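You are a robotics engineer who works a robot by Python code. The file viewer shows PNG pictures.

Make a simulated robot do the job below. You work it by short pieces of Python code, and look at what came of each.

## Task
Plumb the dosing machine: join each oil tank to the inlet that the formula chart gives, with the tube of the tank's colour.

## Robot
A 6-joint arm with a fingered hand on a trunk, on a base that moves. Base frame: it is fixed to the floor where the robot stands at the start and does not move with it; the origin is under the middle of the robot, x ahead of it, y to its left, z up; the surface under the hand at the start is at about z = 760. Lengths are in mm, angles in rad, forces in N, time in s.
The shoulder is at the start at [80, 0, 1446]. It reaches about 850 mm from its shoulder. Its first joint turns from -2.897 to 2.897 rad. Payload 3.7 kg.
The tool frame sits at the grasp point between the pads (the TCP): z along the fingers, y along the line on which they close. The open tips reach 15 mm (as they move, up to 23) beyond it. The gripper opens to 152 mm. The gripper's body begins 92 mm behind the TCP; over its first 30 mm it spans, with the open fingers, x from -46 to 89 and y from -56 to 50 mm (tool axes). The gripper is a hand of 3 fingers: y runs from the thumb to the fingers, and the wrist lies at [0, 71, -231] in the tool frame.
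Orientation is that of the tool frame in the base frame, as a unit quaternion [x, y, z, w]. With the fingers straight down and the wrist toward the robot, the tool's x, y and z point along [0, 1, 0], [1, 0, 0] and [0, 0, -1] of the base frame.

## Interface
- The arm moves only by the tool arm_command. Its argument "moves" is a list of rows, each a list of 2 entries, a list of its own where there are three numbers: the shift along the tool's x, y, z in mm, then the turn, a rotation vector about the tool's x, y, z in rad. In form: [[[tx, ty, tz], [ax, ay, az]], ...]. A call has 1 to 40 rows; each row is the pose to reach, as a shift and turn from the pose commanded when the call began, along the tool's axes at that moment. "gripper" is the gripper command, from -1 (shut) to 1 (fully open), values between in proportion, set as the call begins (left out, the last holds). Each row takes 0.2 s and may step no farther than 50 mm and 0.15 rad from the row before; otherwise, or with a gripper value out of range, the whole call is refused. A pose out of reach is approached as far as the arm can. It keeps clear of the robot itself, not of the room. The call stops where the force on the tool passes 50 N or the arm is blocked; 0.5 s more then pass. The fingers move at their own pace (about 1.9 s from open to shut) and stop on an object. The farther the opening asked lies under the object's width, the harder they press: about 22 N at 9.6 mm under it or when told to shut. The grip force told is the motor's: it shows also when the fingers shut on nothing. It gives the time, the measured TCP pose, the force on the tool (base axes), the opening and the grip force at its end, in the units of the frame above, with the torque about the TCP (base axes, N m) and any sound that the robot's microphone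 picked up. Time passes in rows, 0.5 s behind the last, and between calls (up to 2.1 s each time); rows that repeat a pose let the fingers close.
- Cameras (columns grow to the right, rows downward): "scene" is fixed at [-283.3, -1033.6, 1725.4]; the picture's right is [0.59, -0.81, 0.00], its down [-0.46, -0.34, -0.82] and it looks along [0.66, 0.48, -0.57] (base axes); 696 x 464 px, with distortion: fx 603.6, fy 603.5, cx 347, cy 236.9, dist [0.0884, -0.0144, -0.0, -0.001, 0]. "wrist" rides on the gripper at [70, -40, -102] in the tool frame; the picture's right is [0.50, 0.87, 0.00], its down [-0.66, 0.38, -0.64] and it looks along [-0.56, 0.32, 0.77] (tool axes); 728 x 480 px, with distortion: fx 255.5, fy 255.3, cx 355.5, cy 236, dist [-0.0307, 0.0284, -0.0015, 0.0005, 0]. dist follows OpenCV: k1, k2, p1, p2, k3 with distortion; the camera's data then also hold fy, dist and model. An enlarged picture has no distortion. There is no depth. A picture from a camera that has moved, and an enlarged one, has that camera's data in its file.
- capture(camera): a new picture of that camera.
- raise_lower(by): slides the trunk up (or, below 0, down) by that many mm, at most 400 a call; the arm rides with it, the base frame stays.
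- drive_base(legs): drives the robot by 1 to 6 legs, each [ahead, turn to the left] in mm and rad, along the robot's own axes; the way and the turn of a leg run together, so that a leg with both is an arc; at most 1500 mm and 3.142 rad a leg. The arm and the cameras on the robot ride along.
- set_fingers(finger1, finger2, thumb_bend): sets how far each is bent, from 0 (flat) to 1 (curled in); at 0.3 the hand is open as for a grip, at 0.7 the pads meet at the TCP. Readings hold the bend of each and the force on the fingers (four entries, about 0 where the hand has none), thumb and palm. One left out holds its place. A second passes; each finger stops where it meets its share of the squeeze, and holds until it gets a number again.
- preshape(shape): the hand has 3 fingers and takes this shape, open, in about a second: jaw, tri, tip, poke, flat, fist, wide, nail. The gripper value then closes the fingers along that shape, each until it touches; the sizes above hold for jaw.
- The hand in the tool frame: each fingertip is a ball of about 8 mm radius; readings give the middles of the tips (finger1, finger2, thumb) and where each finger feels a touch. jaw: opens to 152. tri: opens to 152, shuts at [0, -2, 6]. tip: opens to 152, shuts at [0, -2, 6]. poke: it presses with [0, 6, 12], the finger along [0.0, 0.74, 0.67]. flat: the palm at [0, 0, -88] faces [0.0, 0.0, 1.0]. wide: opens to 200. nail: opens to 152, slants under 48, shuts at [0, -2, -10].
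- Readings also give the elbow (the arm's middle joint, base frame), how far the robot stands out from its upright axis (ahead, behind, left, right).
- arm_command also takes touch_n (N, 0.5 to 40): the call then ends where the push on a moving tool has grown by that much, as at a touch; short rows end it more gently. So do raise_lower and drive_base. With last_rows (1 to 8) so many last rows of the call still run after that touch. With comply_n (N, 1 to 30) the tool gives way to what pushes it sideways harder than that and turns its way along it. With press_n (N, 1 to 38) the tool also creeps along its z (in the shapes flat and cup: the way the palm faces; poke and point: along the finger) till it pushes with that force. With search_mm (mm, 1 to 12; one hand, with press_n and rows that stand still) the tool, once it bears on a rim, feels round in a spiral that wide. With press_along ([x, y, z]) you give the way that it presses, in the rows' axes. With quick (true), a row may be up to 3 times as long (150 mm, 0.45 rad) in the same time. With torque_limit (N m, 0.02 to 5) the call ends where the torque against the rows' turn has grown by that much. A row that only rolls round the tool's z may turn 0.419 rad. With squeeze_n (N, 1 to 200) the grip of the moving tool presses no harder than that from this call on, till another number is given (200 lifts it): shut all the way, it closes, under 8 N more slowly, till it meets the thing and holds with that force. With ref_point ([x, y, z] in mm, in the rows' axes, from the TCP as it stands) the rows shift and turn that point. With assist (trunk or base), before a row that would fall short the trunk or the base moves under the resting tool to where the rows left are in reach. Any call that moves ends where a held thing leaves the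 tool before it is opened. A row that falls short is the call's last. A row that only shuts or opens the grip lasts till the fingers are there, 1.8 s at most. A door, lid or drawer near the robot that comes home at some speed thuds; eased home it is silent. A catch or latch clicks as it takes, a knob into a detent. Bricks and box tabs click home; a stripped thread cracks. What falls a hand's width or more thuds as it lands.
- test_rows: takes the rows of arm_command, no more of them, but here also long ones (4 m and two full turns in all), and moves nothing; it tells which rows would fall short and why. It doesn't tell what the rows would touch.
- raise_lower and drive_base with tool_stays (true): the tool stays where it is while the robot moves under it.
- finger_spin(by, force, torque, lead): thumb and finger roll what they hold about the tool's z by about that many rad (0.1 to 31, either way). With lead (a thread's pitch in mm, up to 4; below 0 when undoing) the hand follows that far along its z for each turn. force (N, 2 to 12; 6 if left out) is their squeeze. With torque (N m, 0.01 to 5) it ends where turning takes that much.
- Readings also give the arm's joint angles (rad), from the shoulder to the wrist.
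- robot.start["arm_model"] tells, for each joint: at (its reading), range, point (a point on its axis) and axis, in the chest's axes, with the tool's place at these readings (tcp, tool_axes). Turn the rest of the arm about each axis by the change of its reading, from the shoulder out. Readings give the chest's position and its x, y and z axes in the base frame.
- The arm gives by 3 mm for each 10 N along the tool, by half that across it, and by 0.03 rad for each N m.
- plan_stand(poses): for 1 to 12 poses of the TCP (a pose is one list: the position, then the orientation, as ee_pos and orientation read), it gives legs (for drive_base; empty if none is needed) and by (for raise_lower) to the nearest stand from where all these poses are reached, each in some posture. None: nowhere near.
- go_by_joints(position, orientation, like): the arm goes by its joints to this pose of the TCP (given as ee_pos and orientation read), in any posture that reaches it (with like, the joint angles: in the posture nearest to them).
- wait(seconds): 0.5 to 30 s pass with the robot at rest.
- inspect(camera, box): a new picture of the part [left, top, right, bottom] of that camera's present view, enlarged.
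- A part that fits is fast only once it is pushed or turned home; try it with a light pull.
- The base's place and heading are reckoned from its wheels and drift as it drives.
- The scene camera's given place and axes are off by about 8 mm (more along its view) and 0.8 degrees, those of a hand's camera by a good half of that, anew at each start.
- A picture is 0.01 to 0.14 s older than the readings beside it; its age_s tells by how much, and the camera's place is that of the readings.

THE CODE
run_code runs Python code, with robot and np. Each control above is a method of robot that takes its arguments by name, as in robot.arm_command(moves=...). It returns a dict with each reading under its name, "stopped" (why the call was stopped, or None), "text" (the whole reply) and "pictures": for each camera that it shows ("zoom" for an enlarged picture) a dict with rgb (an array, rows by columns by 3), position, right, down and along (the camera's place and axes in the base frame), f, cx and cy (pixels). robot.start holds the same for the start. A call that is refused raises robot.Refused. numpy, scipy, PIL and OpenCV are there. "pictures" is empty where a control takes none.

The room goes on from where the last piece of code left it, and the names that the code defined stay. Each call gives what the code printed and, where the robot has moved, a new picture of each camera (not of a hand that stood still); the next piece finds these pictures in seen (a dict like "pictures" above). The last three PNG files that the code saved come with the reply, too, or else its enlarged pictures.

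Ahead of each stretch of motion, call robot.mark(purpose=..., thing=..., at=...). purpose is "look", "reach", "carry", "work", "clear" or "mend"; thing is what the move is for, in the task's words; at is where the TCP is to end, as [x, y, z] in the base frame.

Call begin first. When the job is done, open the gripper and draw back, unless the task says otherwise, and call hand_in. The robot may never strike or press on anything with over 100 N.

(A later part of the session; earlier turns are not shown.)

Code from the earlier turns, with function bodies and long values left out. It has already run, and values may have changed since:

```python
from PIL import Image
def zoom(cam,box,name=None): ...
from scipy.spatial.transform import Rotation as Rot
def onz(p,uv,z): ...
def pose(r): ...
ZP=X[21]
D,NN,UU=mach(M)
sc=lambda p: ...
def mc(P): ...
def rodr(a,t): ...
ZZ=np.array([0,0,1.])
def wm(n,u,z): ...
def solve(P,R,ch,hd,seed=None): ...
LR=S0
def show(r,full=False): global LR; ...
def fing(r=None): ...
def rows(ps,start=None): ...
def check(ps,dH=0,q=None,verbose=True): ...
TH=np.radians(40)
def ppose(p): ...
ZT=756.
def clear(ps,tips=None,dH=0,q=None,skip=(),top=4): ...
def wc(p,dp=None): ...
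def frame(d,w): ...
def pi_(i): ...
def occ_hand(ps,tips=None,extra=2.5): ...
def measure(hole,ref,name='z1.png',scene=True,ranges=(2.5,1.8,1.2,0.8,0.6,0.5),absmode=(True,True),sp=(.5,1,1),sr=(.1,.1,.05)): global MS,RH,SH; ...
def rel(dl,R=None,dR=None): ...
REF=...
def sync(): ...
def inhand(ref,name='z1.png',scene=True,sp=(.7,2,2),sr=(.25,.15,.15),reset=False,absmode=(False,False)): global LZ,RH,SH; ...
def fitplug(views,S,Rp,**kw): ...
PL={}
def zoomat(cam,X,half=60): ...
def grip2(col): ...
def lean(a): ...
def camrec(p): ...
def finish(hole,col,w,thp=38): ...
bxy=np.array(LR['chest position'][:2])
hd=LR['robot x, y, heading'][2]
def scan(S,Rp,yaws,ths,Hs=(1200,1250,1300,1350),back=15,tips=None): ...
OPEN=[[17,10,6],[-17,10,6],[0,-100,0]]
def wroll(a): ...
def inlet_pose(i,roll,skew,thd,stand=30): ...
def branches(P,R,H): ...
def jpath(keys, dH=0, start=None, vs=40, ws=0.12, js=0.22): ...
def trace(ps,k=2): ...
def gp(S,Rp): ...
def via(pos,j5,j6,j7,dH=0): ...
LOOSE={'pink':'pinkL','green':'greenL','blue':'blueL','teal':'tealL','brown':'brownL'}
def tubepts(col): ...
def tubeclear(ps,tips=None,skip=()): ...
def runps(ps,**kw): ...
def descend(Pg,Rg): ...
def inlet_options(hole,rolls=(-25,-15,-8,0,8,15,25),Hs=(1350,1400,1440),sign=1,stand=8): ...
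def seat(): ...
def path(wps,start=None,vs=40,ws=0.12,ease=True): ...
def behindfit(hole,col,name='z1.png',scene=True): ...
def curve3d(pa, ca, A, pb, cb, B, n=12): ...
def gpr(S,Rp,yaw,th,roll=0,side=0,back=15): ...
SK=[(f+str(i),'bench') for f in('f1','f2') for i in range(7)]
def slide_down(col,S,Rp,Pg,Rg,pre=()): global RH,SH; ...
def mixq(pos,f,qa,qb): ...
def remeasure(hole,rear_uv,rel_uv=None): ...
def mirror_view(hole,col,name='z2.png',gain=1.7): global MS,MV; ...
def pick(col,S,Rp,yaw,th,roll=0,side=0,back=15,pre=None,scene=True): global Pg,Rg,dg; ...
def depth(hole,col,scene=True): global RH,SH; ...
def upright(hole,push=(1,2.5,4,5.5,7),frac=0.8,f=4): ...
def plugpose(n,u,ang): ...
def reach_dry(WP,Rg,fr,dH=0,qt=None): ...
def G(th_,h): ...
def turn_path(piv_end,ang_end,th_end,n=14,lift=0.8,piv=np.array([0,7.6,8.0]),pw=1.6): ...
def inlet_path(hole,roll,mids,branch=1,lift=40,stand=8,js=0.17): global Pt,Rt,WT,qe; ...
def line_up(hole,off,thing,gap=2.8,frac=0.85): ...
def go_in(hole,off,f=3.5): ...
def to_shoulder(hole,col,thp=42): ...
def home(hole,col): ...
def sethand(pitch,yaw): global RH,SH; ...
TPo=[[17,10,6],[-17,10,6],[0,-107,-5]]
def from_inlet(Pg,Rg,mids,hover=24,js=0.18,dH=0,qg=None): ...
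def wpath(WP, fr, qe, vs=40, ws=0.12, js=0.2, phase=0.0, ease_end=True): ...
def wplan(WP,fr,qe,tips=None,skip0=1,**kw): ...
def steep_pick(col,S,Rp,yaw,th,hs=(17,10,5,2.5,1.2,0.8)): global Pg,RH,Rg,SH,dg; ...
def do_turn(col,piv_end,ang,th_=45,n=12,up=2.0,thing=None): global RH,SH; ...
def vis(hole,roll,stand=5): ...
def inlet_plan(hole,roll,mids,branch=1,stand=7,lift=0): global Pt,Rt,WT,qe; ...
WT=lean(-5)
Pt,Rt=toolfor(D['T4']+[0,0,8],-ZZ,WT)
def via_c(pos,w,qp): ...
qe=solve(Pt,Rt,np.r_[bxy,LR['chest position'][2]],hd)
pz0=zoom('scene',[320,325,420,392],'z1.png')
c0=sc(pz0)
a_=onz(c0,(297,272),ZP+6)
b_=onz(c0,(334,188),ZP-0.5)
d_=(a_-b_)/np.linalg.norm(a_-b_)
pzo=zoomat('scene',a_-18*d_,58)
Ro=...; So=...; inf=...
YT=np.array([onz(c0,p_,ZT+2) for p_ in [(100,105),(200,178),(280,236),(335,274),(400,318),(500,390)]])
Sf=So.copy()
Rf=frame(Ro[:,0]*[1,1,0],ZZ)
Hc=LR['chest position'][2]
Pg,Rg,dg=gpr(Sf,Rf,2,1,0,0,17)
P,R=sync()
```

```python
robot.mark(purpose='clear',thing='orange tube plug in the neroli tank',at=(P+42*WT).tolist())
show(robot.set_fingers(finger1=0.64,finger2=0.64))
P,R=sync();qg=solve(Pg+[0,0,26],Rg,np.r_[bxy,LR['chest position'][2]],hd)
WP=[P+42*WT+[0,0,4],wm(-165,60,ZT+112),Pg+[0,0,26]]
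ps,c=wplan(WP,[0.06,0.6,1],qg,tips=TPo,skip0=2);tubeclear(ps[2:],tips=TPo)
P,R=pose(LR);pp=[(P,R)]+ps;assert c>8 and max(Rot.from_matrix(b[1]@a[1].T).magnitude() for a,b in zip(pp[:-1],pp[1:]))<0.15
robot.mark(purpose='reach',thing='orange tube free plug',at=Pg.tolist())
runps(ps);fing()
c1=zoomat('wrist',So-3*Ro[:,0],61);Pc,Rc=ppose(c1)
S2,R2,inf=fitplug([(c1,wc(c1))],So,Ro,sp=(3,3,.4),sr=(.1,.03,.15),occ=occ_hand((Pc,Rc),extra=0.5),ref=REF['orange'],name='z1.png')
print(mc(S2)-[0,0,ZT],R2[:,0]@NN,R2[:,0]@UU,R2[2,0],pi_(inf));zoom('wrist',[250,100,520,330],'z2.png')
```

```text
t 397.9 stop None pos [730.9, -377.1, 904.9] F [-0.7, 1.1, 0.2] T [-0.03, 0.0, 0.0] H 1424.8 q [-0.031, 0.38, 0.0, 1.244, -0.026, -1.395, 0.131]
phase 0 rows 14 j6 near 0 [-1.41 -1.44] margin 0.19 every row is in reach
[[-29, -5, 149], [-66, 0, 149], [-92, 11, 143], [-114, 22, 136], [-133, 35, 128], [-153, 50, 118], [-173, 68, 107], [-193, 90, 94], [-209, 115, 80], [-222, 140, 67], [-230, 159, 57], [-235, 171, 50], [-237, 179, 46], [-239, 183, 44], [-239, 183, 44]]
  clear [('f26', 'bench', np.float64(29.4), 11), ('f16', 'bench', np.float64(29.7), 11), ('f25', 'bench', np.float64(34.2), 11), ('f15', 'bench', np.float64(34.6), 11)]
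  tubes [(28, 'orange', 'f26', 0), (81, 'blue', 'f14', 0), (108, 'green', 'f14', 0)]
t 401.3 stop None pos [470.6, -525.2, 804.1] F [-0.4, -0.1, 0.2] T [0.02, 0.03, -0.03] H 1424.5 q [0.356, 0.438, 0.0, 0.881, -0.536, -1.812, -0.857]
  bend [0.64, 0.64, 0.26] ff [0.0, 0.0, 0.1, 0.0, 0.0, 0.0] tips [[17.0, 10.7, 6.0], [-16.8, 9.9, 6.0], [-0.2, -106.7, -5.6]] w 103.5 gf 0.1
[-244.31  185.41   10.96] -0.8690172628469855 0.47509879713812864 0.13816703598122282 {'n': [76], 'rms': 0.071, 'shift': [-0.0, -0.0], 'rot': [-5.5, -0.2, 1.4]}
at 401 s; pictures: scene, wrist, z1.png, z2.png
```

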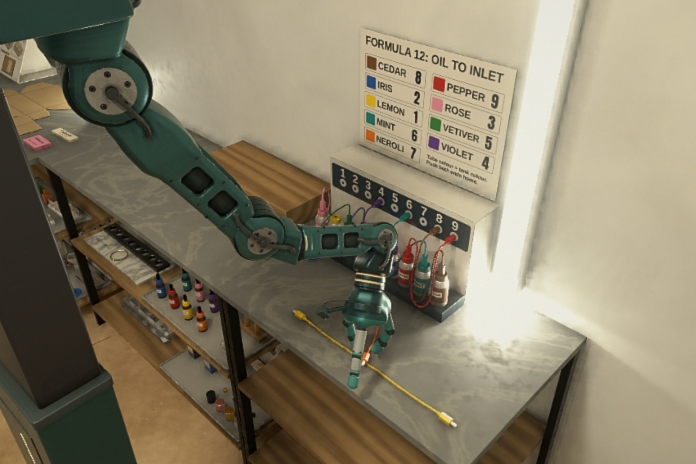

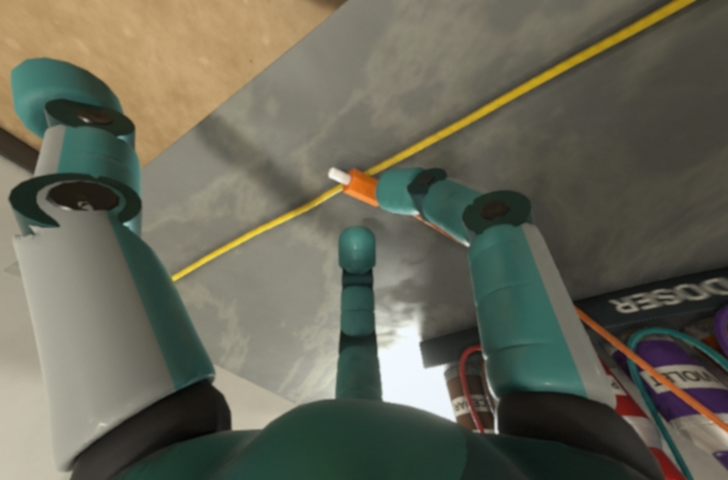

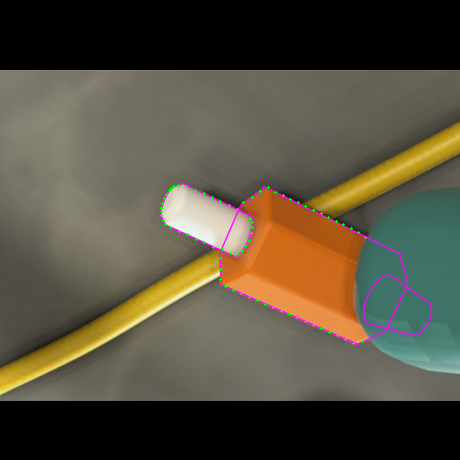

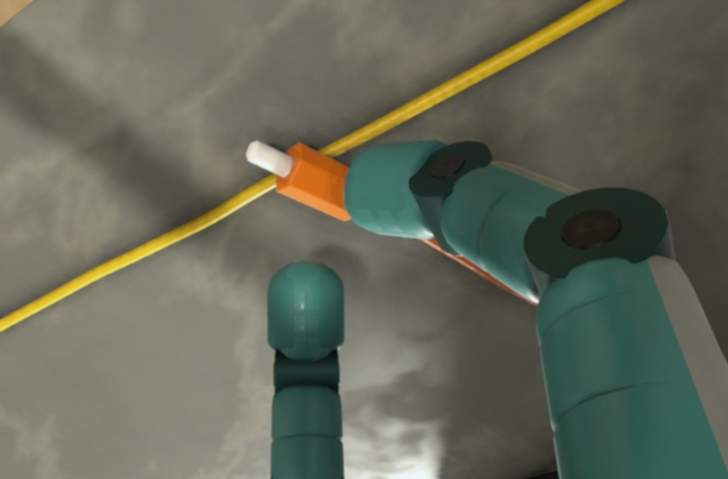

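```python
Sf=S2.copy();Sf[2]=ZP+0.5;Rf=frame(R2[:,0]*[1,1,0],ZZ)
Pg,Rg,dg=gpr(Sf,Rf,0,1,0,0,16);sync()
ps=[(Pg+[0,0,z],Rg) for z in (18,11,6,3,1.4,0.8)];ok,q=check(ps);clear(ps,skip=SK);assert ok
show(robot.arm_command(moves=rows(ps),touch_n=3));print('  z over plan %.1f'%(LR['ee_pos'][2]-Pg[2]),LR['finger forces'])
LZ=zoom('wrist',[315,150,445,270]);Pc,Rc=ppose(LZ)
S3,R3,inf=fitplug([(LZ,wc(LZ))],S2,R2,sp=(3,3,1),sr=(.1,.03,.1),occ=occ_hand((Pc,Rc),extra=0.5),ref=REF['orange'],name='z2.png')
SH,RH=Rc.T@(S3-Pc),Rc.T@R3;mid=SH-15*RH[:,0];print('between fingers: mid',mid,'dir',RH[:,0],pi_(inf))
if abs(mid[0])<3.5 and mid[2]<12:
    show(robot.set_fingers(finger1=0.68,finger2=0.68));fing();inhand(REF['orange'],name='z3.png');seat()
```

```text
rows 6 ok True margin 0.23 maxstep 0.06 min|j6| 1.68 elbow z 1132 end [ 0.36  0.49  0.    0.68 -0.51 -1.68 -0.76]
  clear [('th6', 'bench', np.float64(22.2), 5), ('th5', 'bench', np.float64(24.5), 5), ('th4', 'bench', np.float64(30.9), 5), ('th3', 'bench', np.float64(44.2), 5)]
t 403.3 stop stopped in row 6: the force on the tool changed by as much as was asked; the commanded pose now lies on the row's line, as far along as the tool got pos [471.1, -522.8, 778.4] F [-0.3, -0.1, 0.1] T [0.03, 0.01, -0.02] H 1424.5 q [0.353, 0.482, 0.0, 0.702, -0.52, -1.693, -0.773]
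  z over plan 1.6 [0.0, 0.1, 0.1, 0.0, 0.0, 0.1]
between fingers: mid [0.63 7.96 8.52] dir [ 0.   -0.99 -0.12] {'n': [69], 'rms': 0.091, 'shift': [0.0, -0.0], 'rot': [-0.9, -0.0, 0.2]}
t 404.4 stop None pos [470.4, -521.7, 780.5] F [0.3, 2.3, 5.0] T [0.09, -0.02, -0.01] H 1424.6 q [0.353, 0.482, 0.0, 0.709, -0.518, -1.698, -0.778]
  > touch: [[8.0, 6.9, 10.4], [-6.3, 6.0, 9.5], -]
  bend [0.66, 0.67, 0.26] ff [7.3, 7.7, 0.0, 0.0, 0.1, 0.0] tips [[12.8, 7.2, 8.1], [-10.3, 7.2, 8.3], [-0.2, -106.7, -5.6]] w 100.6 gf 7.7
inhand mid [ 1.59  5.74 11.06] tip [  2.32 -20.98   7.21] pitch -8.2 yaw 1.6 {'n': [61, 29], 'rms': 0.087, 'shift': [-0.0, 0.0, -0.55, -0.94], 'rot': [-0.3, -1.3, -1.6]}
pinch 16.1 behind the shoulder, 3.0 off the axis
at 404 s; pictures: scene, wrist, z2.png, z3.png
```

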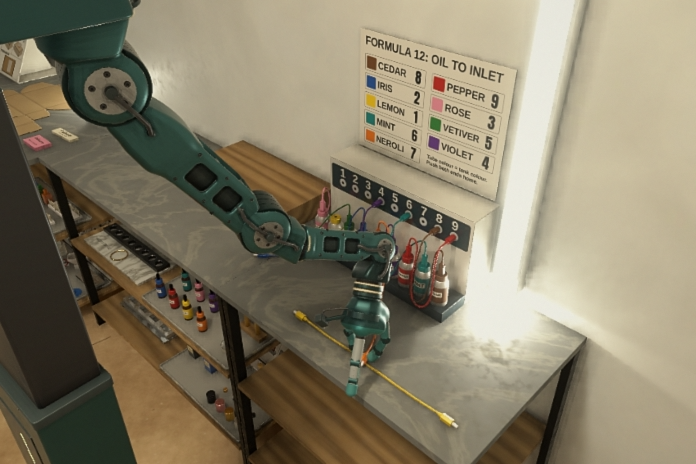

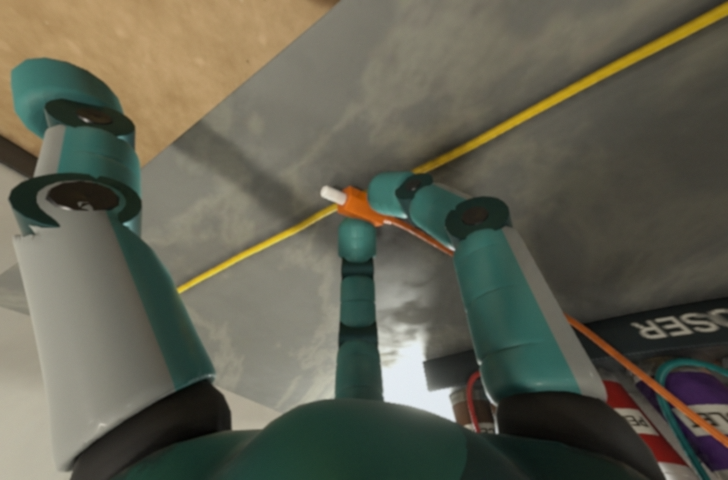

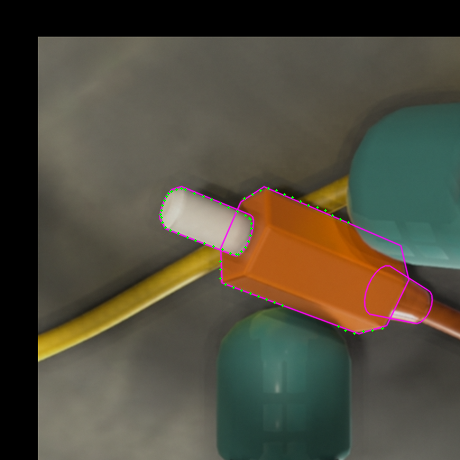

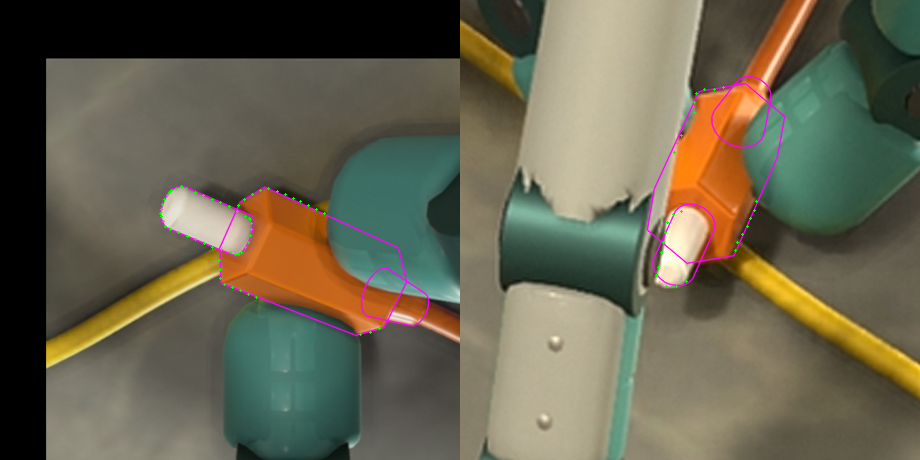

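```python
ps=turn_path(wm(-210,196,0),158,45,n=16,lift=0,pw=1.8)
dz=np.interp(np.arange(1,17),[1,2,4,7,16],[4,4.5,3,-0.3,-1.0])
ps=[(p+[0,0,z],r) for (p,r),z in zip(ps,dz)];ok,q=check(ps);assert ok
robot.mark(purpose='work',thing='orange tube free plug (turn it for the grip)',at=ps[-1][0].tolist())
runps(ps);fing()
sethand(42,6);inhand(REF['orange'],name='z3.png',sr=(.3,.3,.2));inhand(REF['orange'],name='z3.png');seat()
```

```text
turn 83 deg, lean from 1
rows 16 ok True margin 0.30 maxstep 0.11 min|j6| 1.24 elbow z 1100 end [-0.01  0.23  0.    0.59 -1.76 -1.25 -0.8 ]
t 408.1 stop None pos [496.1, -540.3, 781.7] F [-1.1, 1.4, 5.1] T [0.01, 0.0, -0.01] H 1426.0 q [-0.017, 0.239, 0.0, 0.56, -1.765, -1.26, -0.782]
  > touch: [[5.2, 8.7, 10.4], [-5.0, 8.6, 8.9], -]
  bend [0.68, 0.68, 0.26] ff [5.8, 5.1, 0.1, 0.1, 0.0, 0.1] tips [[11.2, 5.7, 7.2], [-11.5, 5.9, 8.0], [-0.2, -106.7, -5.6]] w 99.1 gf 5.9
inhand mid [ 0.57  8.71 15.28] tip [  3.66 -10.44  34.06] pitch 44.5 yaw 6.6 {'n': [44, 62], 'rms': 0.078, 'shift': [-0.0, 0.0, -0.01, -1.59], 'rot': [-55.2, 2.5, 0.7]}
inhand mid [ 0.31  8.95 15.99] tip [  3.38 -10.33  34.64] pitch 44.1 yaw 6.5 {'n': [44, 60], 'rms': 0.076, 'shift': [0.0, 0.0, 0.4, -1.17], 'rot': [-2.4, -0.2, -0.3]}
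pinch 18.6 behind the shoulder, 8.2 off the axis
at 408 s; pictures: scene, wrist, z3.png
```

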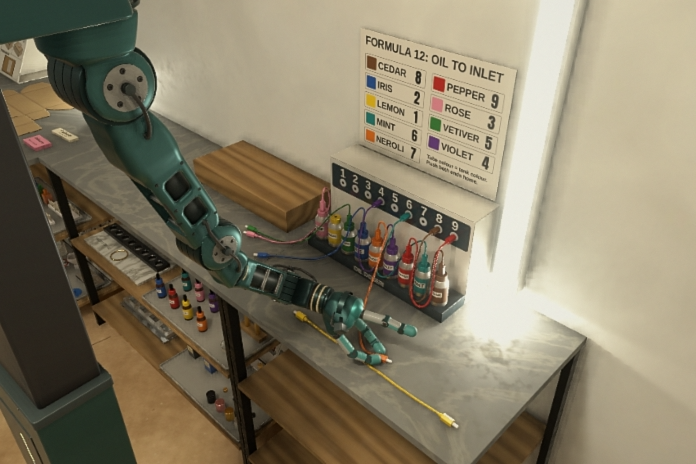

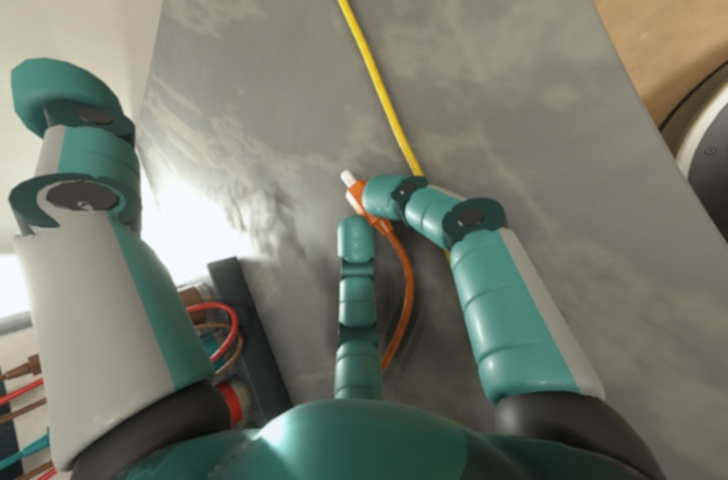

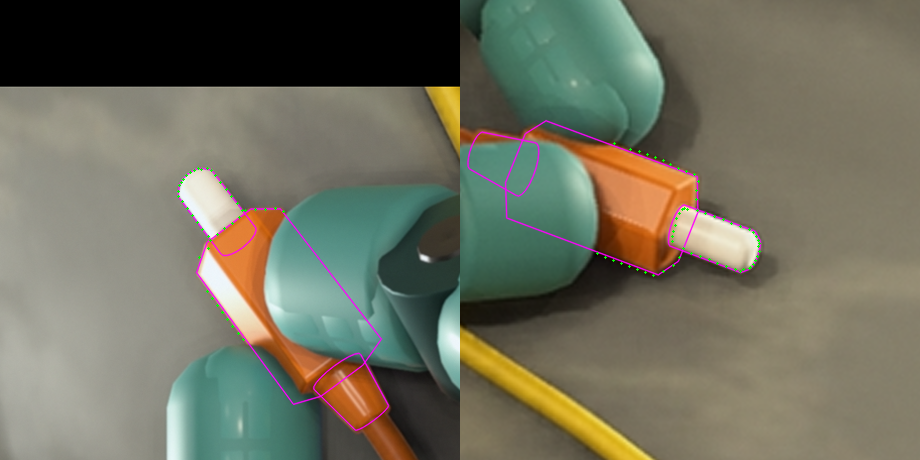

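```python
def multifit(col,scene=True,rolls=(0,15,30,45),name='z3.png'):
    global SH,RH
    LZ=zoom('wrist',[315,150,445,270]);Pc,Rc=ppose(LZ);views=[(LZ,wc(LZ))]
    if scene: e=zoomat('scene',Pc+Rc@SH,58);views.append((e,sc(e)))
    out=[]
    for ro in rolls:
        R0=rodr(RH[:,0],np.radians(ro))@frame(RH[:,0],[0,-np.sin(TH),-np.cos(TH)])
        S,Rp,inf=fitplug(views,Pc+Rc@SH,Rc@R0,sp=(1,2,2),sr=(.15,.15,.15),pframe=Rc,occ=occ_hand((Pc,Rc),extra=0.5),ref=REF[col],name='m%d.png'%ro,shift=[.01,1.5][:len(views)],ranges=(3,2.5,1.5,1,.7,.6),absmode=[True,True][:len(views)])
        s,r=Rc.T@(S-Pc),Rc.T@Rp;print(ro,'mid',s-15*r[:,0],'z',(S-15*Rp[:,0])[2].round(1),'dir',r[:,0],pi_(inf));out.append((inf['rms']/sum(inf['n'])**0.7,ro,s,r))
    _,ro,SH,RH=min(out,key=lambda o:o[0]);Image.open('m%d.png'%ro).save(name);print('best',ro);return seat()
multifit('orange');zoom('wrist',[320,160,420,240],'z2.png')
```

```text
0 mid [ 0.43  8.97 15.89] z 766.1 dir [ 0.12 -0.72  0.69] {'n': [42, 62], 'rms': 0.068, 'shift': [0.0, -0.0, 0.36, -1.2], 'rot': [2.2, -0.3, -0.1]}
15 mid [ 0.41  8.88 15.77] z 766.3 dir [ 0.12 -0.71  0.69] {'n': [43, 63], 'rms': 0.067, 'shift': [0.0, -0.0, 0.38, -1.19], 'rot': [-11.5, -0.1, -0.2]}
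30 mid [-0.02  8.83 15.91] z 766.2 dir [ 0.13 -0.71  0.69] {'n': [42, 60], 'rms': 0.07, 'shift': [0.0, -0.0, 0.48, -1.18], 'rot': [-17.9, -0.4, -1.1]}
45 mid [ 0.3   8.69 15.53] z 766.6 dir [ 0.12 -0.71  0.7 ] {'n': [42, 62], 'rms': 0.065, 'shift': [0.0, -0.0, 0.27, -1.25], 'rot': [14.4, -0.1, -0.8]}
best 45
pinch 18.5 behind the shoulder, 7.7 off the axis
at 408 s; pictures: m45.png, z3.png, z2.png
```

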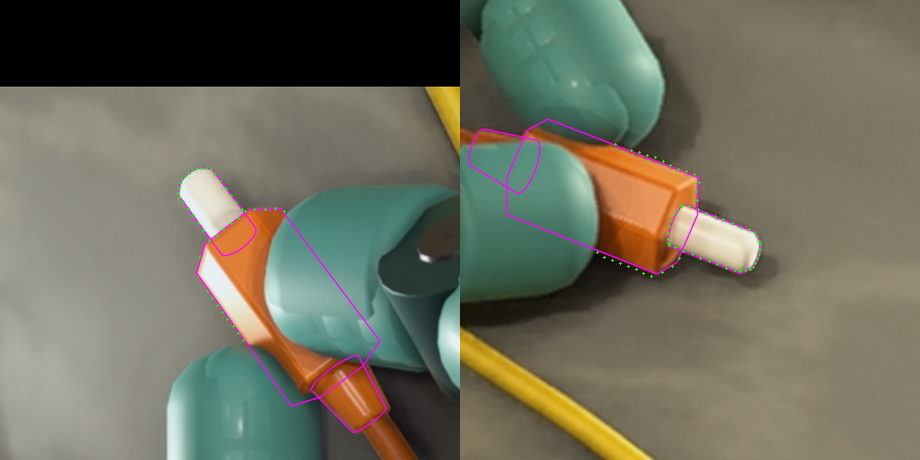

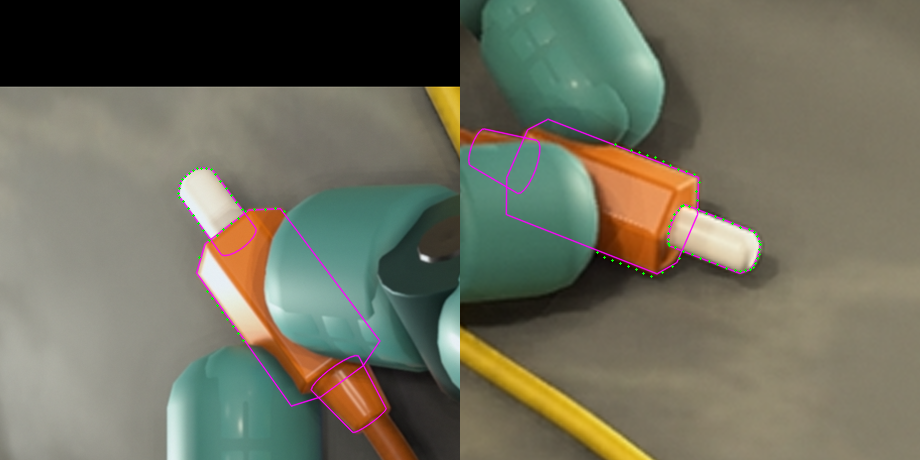

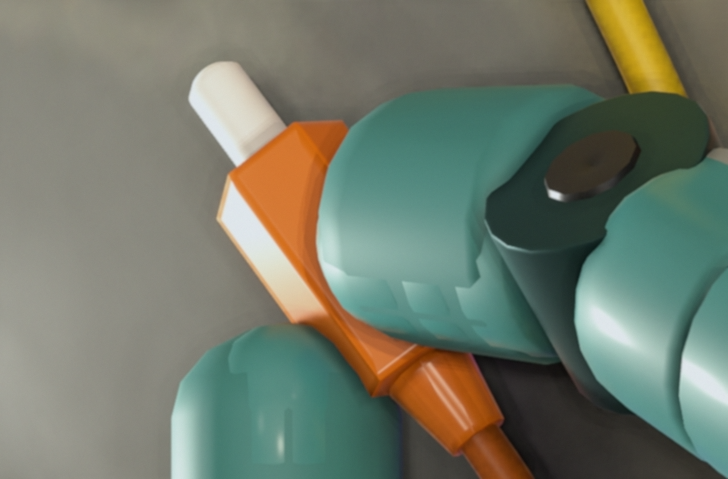

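```python
robot.mark(purpose='mend',thing='orange tube free plug (seat the pinch)',at=LR['ee_pos'])
show(robot.set_fingers(finger1=0.66,finger2=0.66));fing()
inhand(REF['orange'],name='z3.png');seat()
```

```text
t 409.4 stop None pos [497.6, -540.1, 781.2] F [1.0, -0.4, 0.9] T [0.03, -0.03, 0.01] H 1425.2 q [-0.017, 0.243, 0.0, 0.552, -1.761, -1.26, -0.777]
  > touch: [[8.0, 9.7, 10.8], [-6.9, 10.3, 9.7], -]
  bend [0.65, 0.66, 0.26] ff [2.5, 2.8, 0.0, 0.1, 0.1, 0.0] tips [[13.7, 8.0, 7.5], [-12.0, 7.4, 7.9], [-0.2, -106.7, -5.6]] w 101.5 gf 2.5
inhand mid [ 1.21  7.77 15.54] tip [  5.72 -11.45  33.96] pitch 43.8 yaw 9.6 {'n': [41, 61], 'rms': 0.079, 'shift': [-0.0, 0.0, -0.08, 1.36], 'rot': [60.3, -2.6, 0.9]}
pinch 20.4 behind the shoulder, 5.7 off the axis
at 409 s; pictures: scene, wrist, z3.png
```

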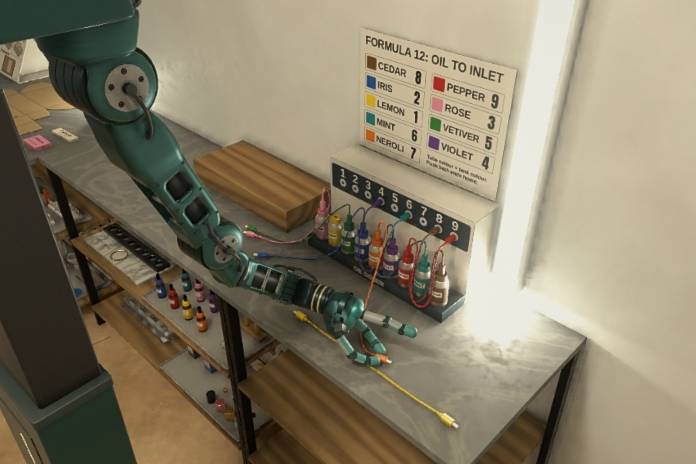

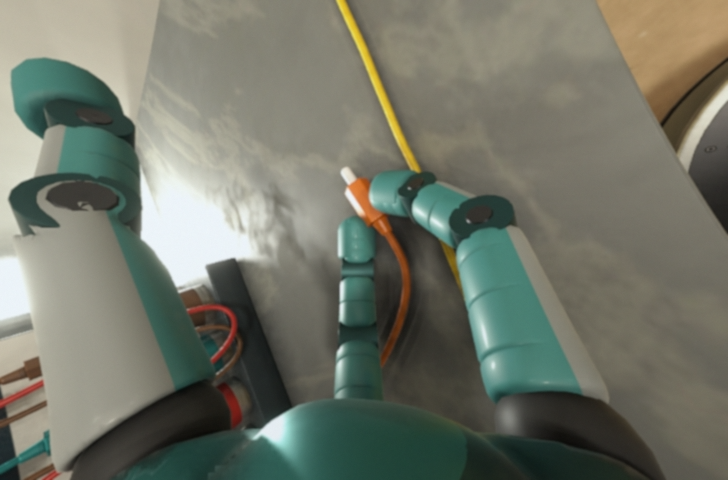

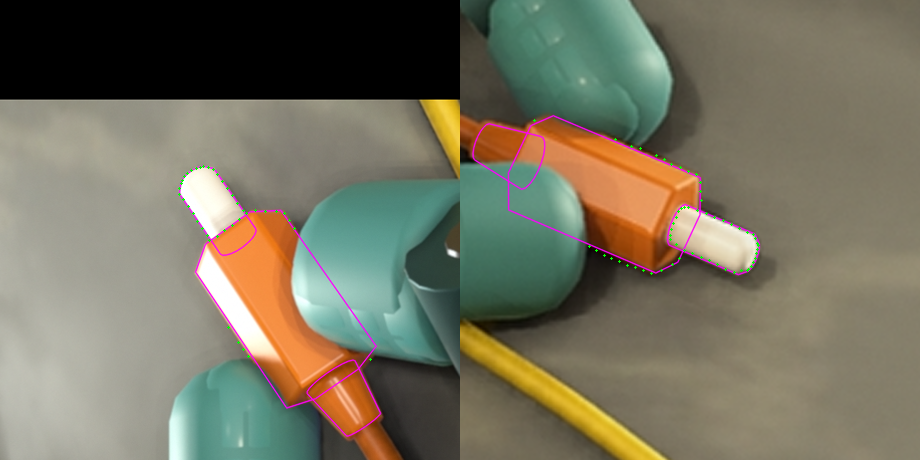

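```python
Pa,Ra=sync()
show(robot.arm_command(moves=rel([-ZZ*s for s in (1.2,2.4)],R=Ra),touch_n=3));fing()
show(robot.set_fingers(finger1=0.8,finger2=0.8));fing()
inhand(REF['orange'],name='z3.png');seat()
```

```text
t 410.6 stop stopped in row 2: the force on the tool changed by as much as was asked; the commanded pose now lies on the row's line, as far along as the tool got pos [498.2, -539.2, 780.3] F [0.4, 1.2, 4.1] T [-0.01, 0.0, 0.01] H 1425.0 q [-0.019, 0.251, 0.0, 0.534, -1.765, -1.265, -0.766]
  > touch: [[8.0, 9.8, 11.9], [-7.8, 9.6, 10.8], -]
  bend [0.65, 0.66, 0.26] ff [5.6, 5.4, 0.0, 0.0, 0.0, 0.1] tips [[13.1, 7.0, 9.7], [-12.3, 7.4, 8.7], [-0.2, -106.7, -5.6]] w 100.7 gf 5.8
t 411.5 stop None pos [498.2, -540.9, 779.8] F [0.2, -0.5, 3.5] T [0.01, 0.04, -0.02] H 1425.0 q [-0.017, 0.251, 0.0, 0.529, -1.765, -1.264, -0.763]
  > touch: [[6.6, 8.7, 8.5], [-7.5, 8.9, 8.4], -]
  bend [0.67, 0.67, 0.26] ff [9.3, 10.5, 0.1, 0.0, 0.1, 0.0] tips [[12.0, 6.9, 7.3], [-11.3, 7.0, 7.0], [-0.2, -106.7, -5.6]] w 100.3 gf 10.2
inhand mid [ 1.19  7.26 13.2 ] tip [  3.72 -12.04  31.92] pitch 44.1 yaw 5.4 {'n': [43, 52], 'rms': 0.075, 'shift': [0.0, -0.0, -0.25, -0.38], 'rot': [57.9, 2.0, -4.0]}
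pinch 19.1 behind the shoulder, 4.6 off the axis
at 412 s; pictures: scene, wrist, z3.png
```

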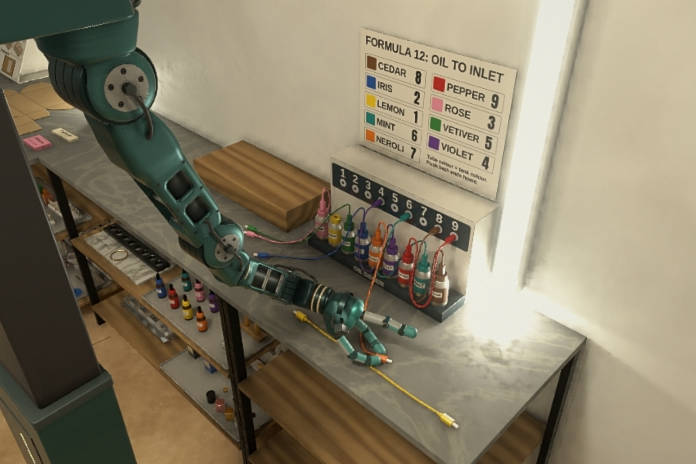

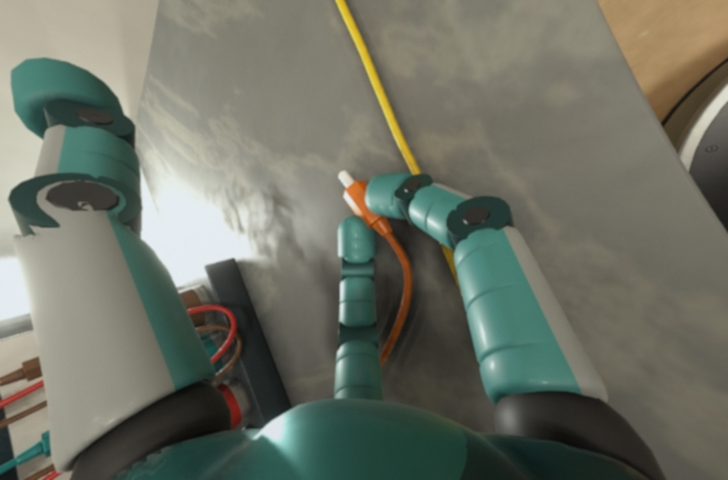

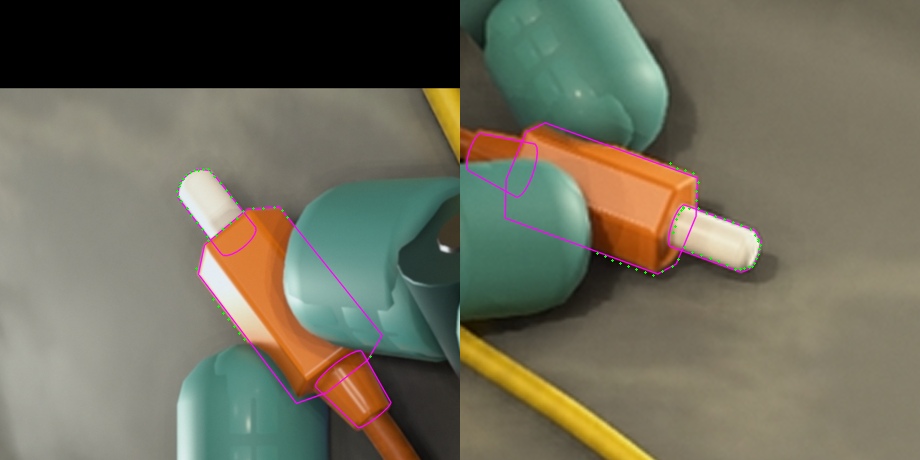

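```python
for r_ in (-8,0,6): print(r_,vis('I6',r_))
ps,c=inlet_plan('I6',2,[(-165,165,160,0.42),(-85,115,215,0.72)],branch=1,lift=40)
P,R=pose(LR);pp=[(P,R)]+ps;print(max(Rot.from_matrix(b[1]@a[1].T).magnitude() for a,b in zip(pp[:-1],pp[1:])))
clear([(Pt+13*NN,Rt)],q=qe,top=5)
```

```text
-8 [(4.5, 'f15'), (5.4, 'f16')]
0 [(6.3, 'f16'), (6.5, 'f15')]
6 [(7.1, 'f16'), (7.6, 'body')]
phase 0 rows 17 j6 near 0 [-0.16 -0.03  0.09] margin 0.59 every row is in reach
[[-211, 195, 33], [-211, 195, 52], [-210, 195, 74], [-204, 190, 100], [-191, 182, 125], [-177, 173, 145], [-161, 163, 164], [-143, 150, 184], [-121, 136, 201], [-99, 122, 212], [-76, 110, 216], [-54, 99, 217], [-29, 90, 217], [-5, 87, 210], [7, 88, 199], [16, 88, 193], [22, 88, 190], [22, 88, 190]]
  clear [('f15', 'plugI7', np.float64(10.8), 14), ('f14', 'plugI7', np.float64(11.6), 14), ('f25', 'plugI5', np.float64(13.6), 14), ('f24', 'plugI5', np.float64(17.2), 14)]
press pose rows 5 ok True margin 0.62 maxstep 0.10 min|j6| 0.24 elbow z 1108 end [ 0.23  0.33  0.    1.2  -1.99  0.24 -1.13]
  clear [('f14', 'plugI7', np.float64(4.4), 1), ('f24', 'plugI5', np.float64(4.8), 1), ('f15', 'plugI7', np.float64(7.1), 1), ('f25', 'plugI5', np.float64(7.5), 1)]
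0.11659175789334711
  clear [('f14', 'plugI7', np.float64(1.0), 0), ('f24', 'plugI5', np.float64(6.4), 0), ('f15', 'plugI7', np.float64(6.8), 0), ('f25', 'plugI5', np.float64(7.8), 0), ('f13', 'plugI7', np.float64(11.7), 0)]
at 412 s; pictures: scene, wrist
```

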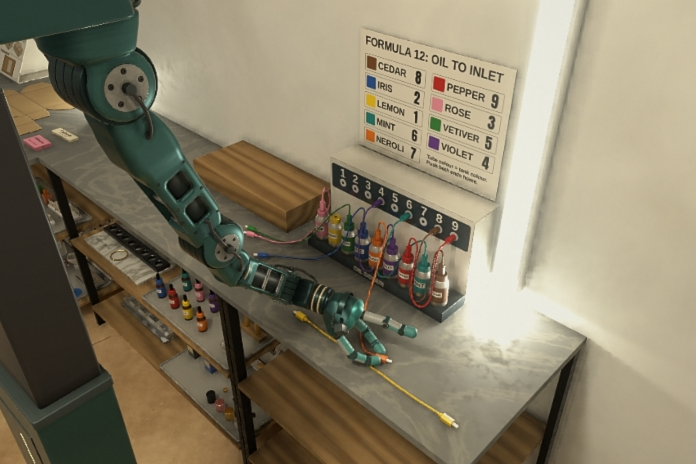

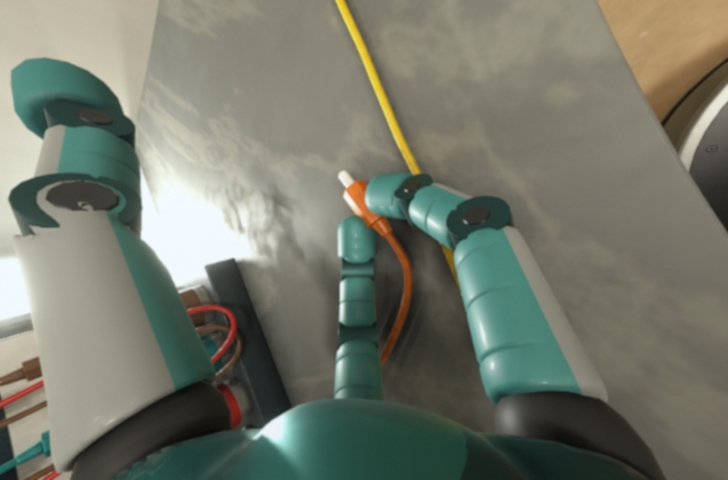

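```python
ps,c=inlet_plan('I6',-5,[(-165,165,160,0.42),(-85,115,215,0.72)],branch=1,lift=40)
clear([(Pt+13*NN,Rt)],q=qe,top=4)
P,R=pose(LR);pp=[(P,R)]+ps;assert c>6 and max(Rot.from_matrix(b[1]@a[1].T).magnitude() for a,b in zip(pp[:-1],pp[1:]))<0.15
robot.mark(purpose='carry',thing='orange tube plug to inlet 7',at=Pt.tolist())
runps(ps);fing()
off=measure('I6',REF['orange'])
```

```text
phase 0 rows 17 j6 near 0 [-0.07  0.05  0.16] margin 0.63 every row is in reach
[[-211, 195, 33], [-211, 195, 52], [-210, 194, 75], [-203, 190, 102], [-190, 182, 126], [-176, 172, 146], [-161, 162, 165], [-142, 149, 185], [-120, 135, 202], [-98, 122, 213], [-75, 110, 216], [-54, 98, 216], [-29, 88, 217], [-5, 86, 210], [7, 86, 199], [16, 86, 193], [22, 86, 190], [22, 86, 190]]
  clear [('f15', 'plugI7', np.float64(11.6), 14), ('f14', 'plugI7', np.float64(12.6), 14), ('f25', 'plugI5', np.float64(13.0), 14), ('f24', 'plugI5', np.float64(16.6), 14)]
press pose rows 5 ok True margin 0.66 maxstep 0.11 min|j6| 0.20 elbow z 1107 end [ 0.2   0.32  0.    1.21 -2.13  0.2  -1.12]
  clear [('f24', 'plugI5', np.float64(4.5), 1), ('f14', 'plugI7', np.float64(4.8), 1), ('f15', 'plugI7', np.float64(7.3), 1), ('f25', 'plugI5', np.float64(7.4), 1)]
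  clear [('f14', 'plugI7', np.float64(2.8), 0), ('f24', 'plugI5', np.float64(5.4), 0), ('f25', 'plugI5', np.float64(7.0), 0), ('f15', 'plugI7', np.float64(7.7), 0)]
t 415.3 stop None pos [743.2, -466.7, 948.6] F [1.1, 0.0, 0.3] T [-0.02, 0.01, 0.05] H 1425.1 q [0.243, 0.284, 0.0, 1.269, -1.892, 0.328, -1.367]
  > touch: [[6.5, 8.0, 8.8], [-5.9, 9.4, 8.7], -]
  bend [0.67, 0.67, 0.26] ff [7.7, 7.6, 0.0, 0.1, 0.1, 0.0] tips [[12.0, 6.9, 7.3], [-10.9, 6.0, 7.4], [-0.2, -106.7, -5.6]] w 99.8 gf 8.0
inhand tip [  3.55 -12.32  31.93] pitch 42.6 yaw 5.1 {'n': [49, 29], 'rms': 0.059, 'shift': [0.0, 0.0, 1.53, 1.78], 'rot': [0.9, 1.5, -0.2]} hole w 0.78 r 3.45 s 0.78 r 3.34
  hole-tip (n,u,z) wrist+pose [6.82 0.49 1.15]
  hole-tip (n,u,z) two views  [7.06 0.41 0.36] skew [0.6, 0.6] [0.9, 0.9]
  plug dir (n,u,z) [ 1.   -0.    0.02] pose [ 743.7  -467.86  948.26] [743.2, -466.7, 948.6]
at 416 s; pictures: scene, wrist, z1.png
```

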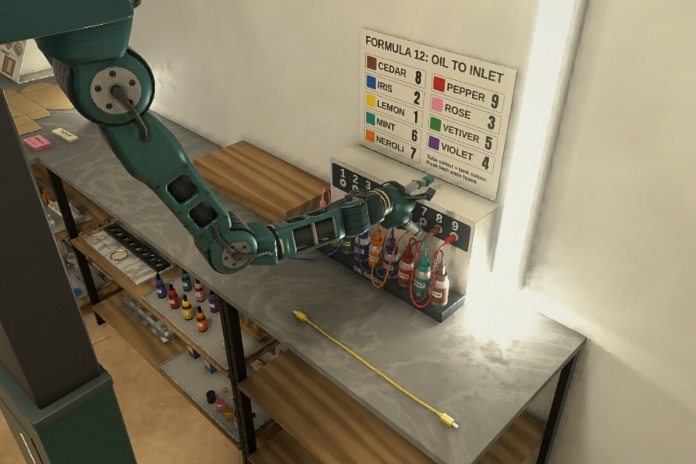

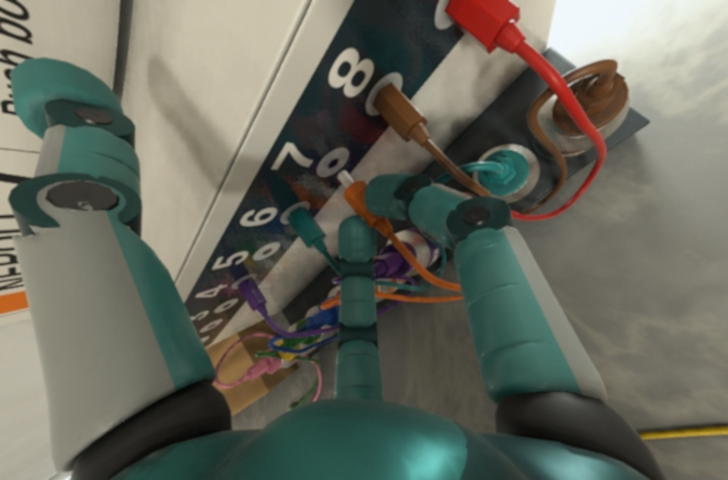

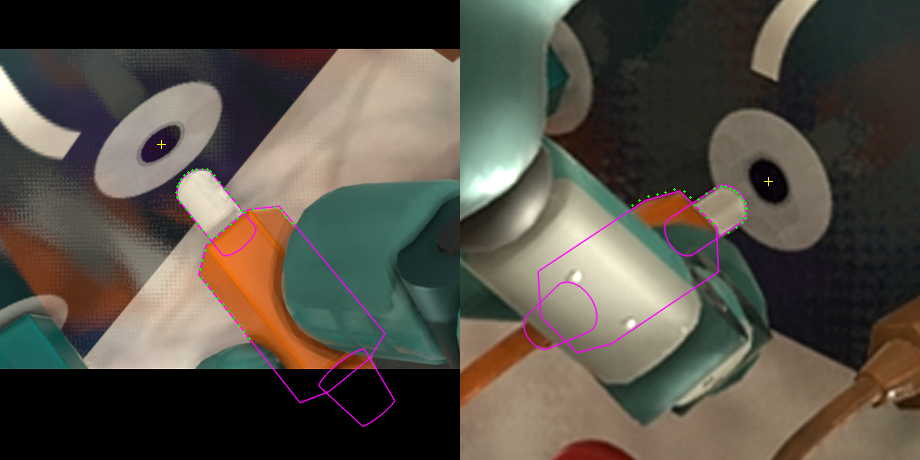

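```python
robot.mark(purpose='work',thing='orange tube plug into inlet 7',at=(MS['P']+off+7*NN).tolist())
go_in('I6',off,f=4)
```

```text
t 417.8 stop stopped in row 9: the force on the tool changed by as much as was asked; the commanded pose now lies on the row's line, as far along as the tool got pos [753.7, -470.4, 948.2] F [-0.5, 0.1, 0.5] T [-0.01, 0.01, -0.03] H 1425.7 q [0.239, 0.325, 0.0, 1.206, -1.829, 0.316, -1.431]
  > touch: [[6.1, 8.3, 12.2], [-4.5, 8.7, 10.8], -]
  bend [0.68, 0.68, 0.26] ff [9.1, 8.3, 0.1, 0.1, 0.0, 0.0] tips [[10.8, 6.3, 6.1], [-9.4, 6.0, 5.9], [-0.2, -106.7, -5.6]] w 98.9 gf 8.7
moved 3.1046029303787774 deep by the arm
at 418 s; pictures: scene, wrist, z1.png, z2.png
```

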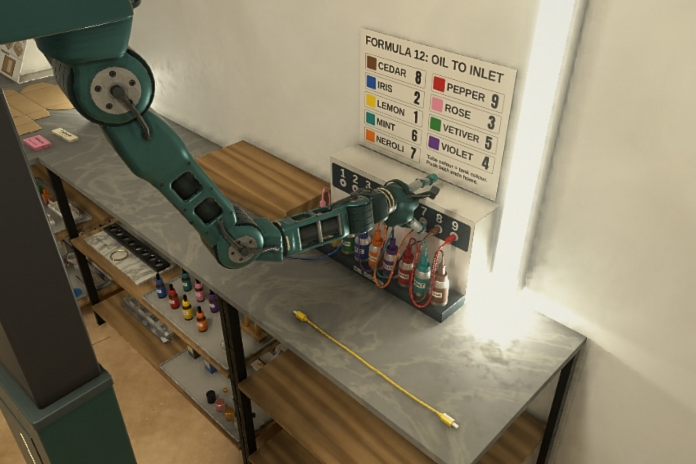

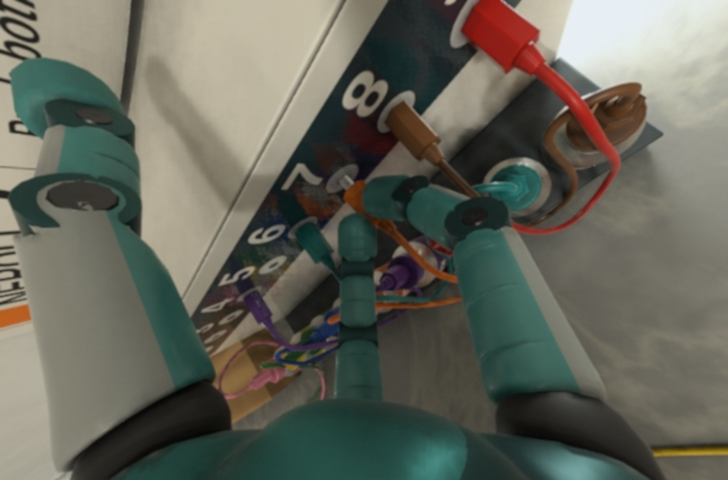

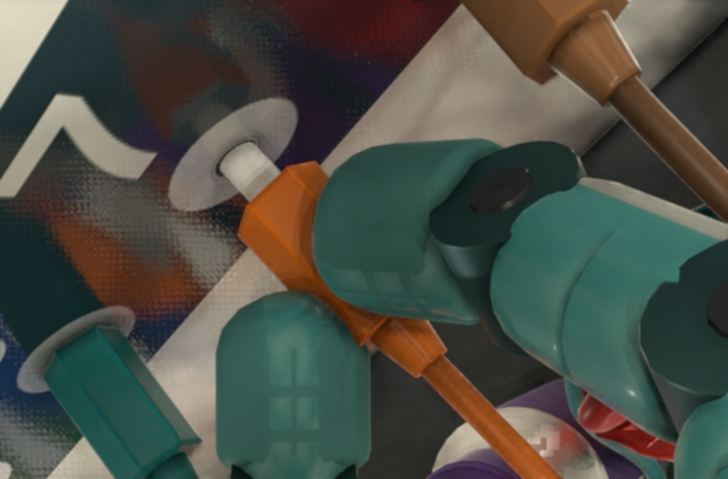

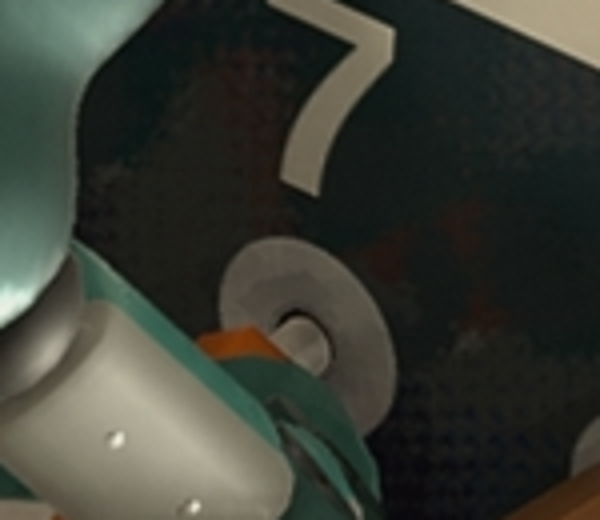

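```python
depth('I6','orange',scene=False)
upright('I6',push=(0.8,2,3.5,5,6.5),frac=0.7);depth('I6','orange',scene=False);
f1=zoom('wrist',[300,140,450,260],'z2.png')
```

```text
shoulder-hole [-8.54  2.05 -2.73] dir [ 0.99 -0.03  0.14] {'n': [34], 'rms': 0.073, 'shift': [0.0, -0.0], 'rot': [3.6, 7.0, -1.1]}
pinch 18.3 behind the shoulder, 8.6 off the axis
rows 5 ok True margin 0.56 maxstep 0.25 min|j6| 0.33 elbow z 1116 end [ 0.22  0.38  0.    1.2  -2.28  0.35 -0.98]
  clear [('f14', 'plugI7', np.float64(1.6), 4), ('f24', 'plugI5', np.float64(4.3), 4), ('f15', 'plugI7', np.float64(6.7), 0), ('f25', 'plugI5', np.float64(9.9), 3)]
t 419.5 stop stopped in row 5: the force on the tool changed by as much as was asked; the commanded pose now lies on the row's line, as far along as the tool got pos [757.8, -469.9, 951.8] F [-1.4, 0.3, 0.0] T [-0.01, -0.03, 0.0] H 1425.7 q [0.222, 0.365, 0.0, 1.229, -2.283, 0.358, -0.974]
  > touch: [[6.4, 9.6, 12.3], [-4.4, 8.1, 10.8], -]
  bend [0.68, 0.68, 0.26] ff [9.4, 8.8, 0.0, 0.1, 0.1, 0.1] tips [[10.8, 6.3, 6.1], [-9.4, 6.0, 5.9], [-0.2, -106.7, -5.6]] w 98.9 gf 9.3
shoulder-hole [-6.    0.37 -1.75] dir [ 1.   -0.02  0.01] {'n': [33], 'rms': 0.077, 'shift': [-0.0, -0.0], 'rot': [-2.9, -2.2, -0.3]}
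pinch 18.3 behind the shoulder, 8.7 off the axis
at 419 s; pictures: scene, wrist, z1.png, z2.png
```

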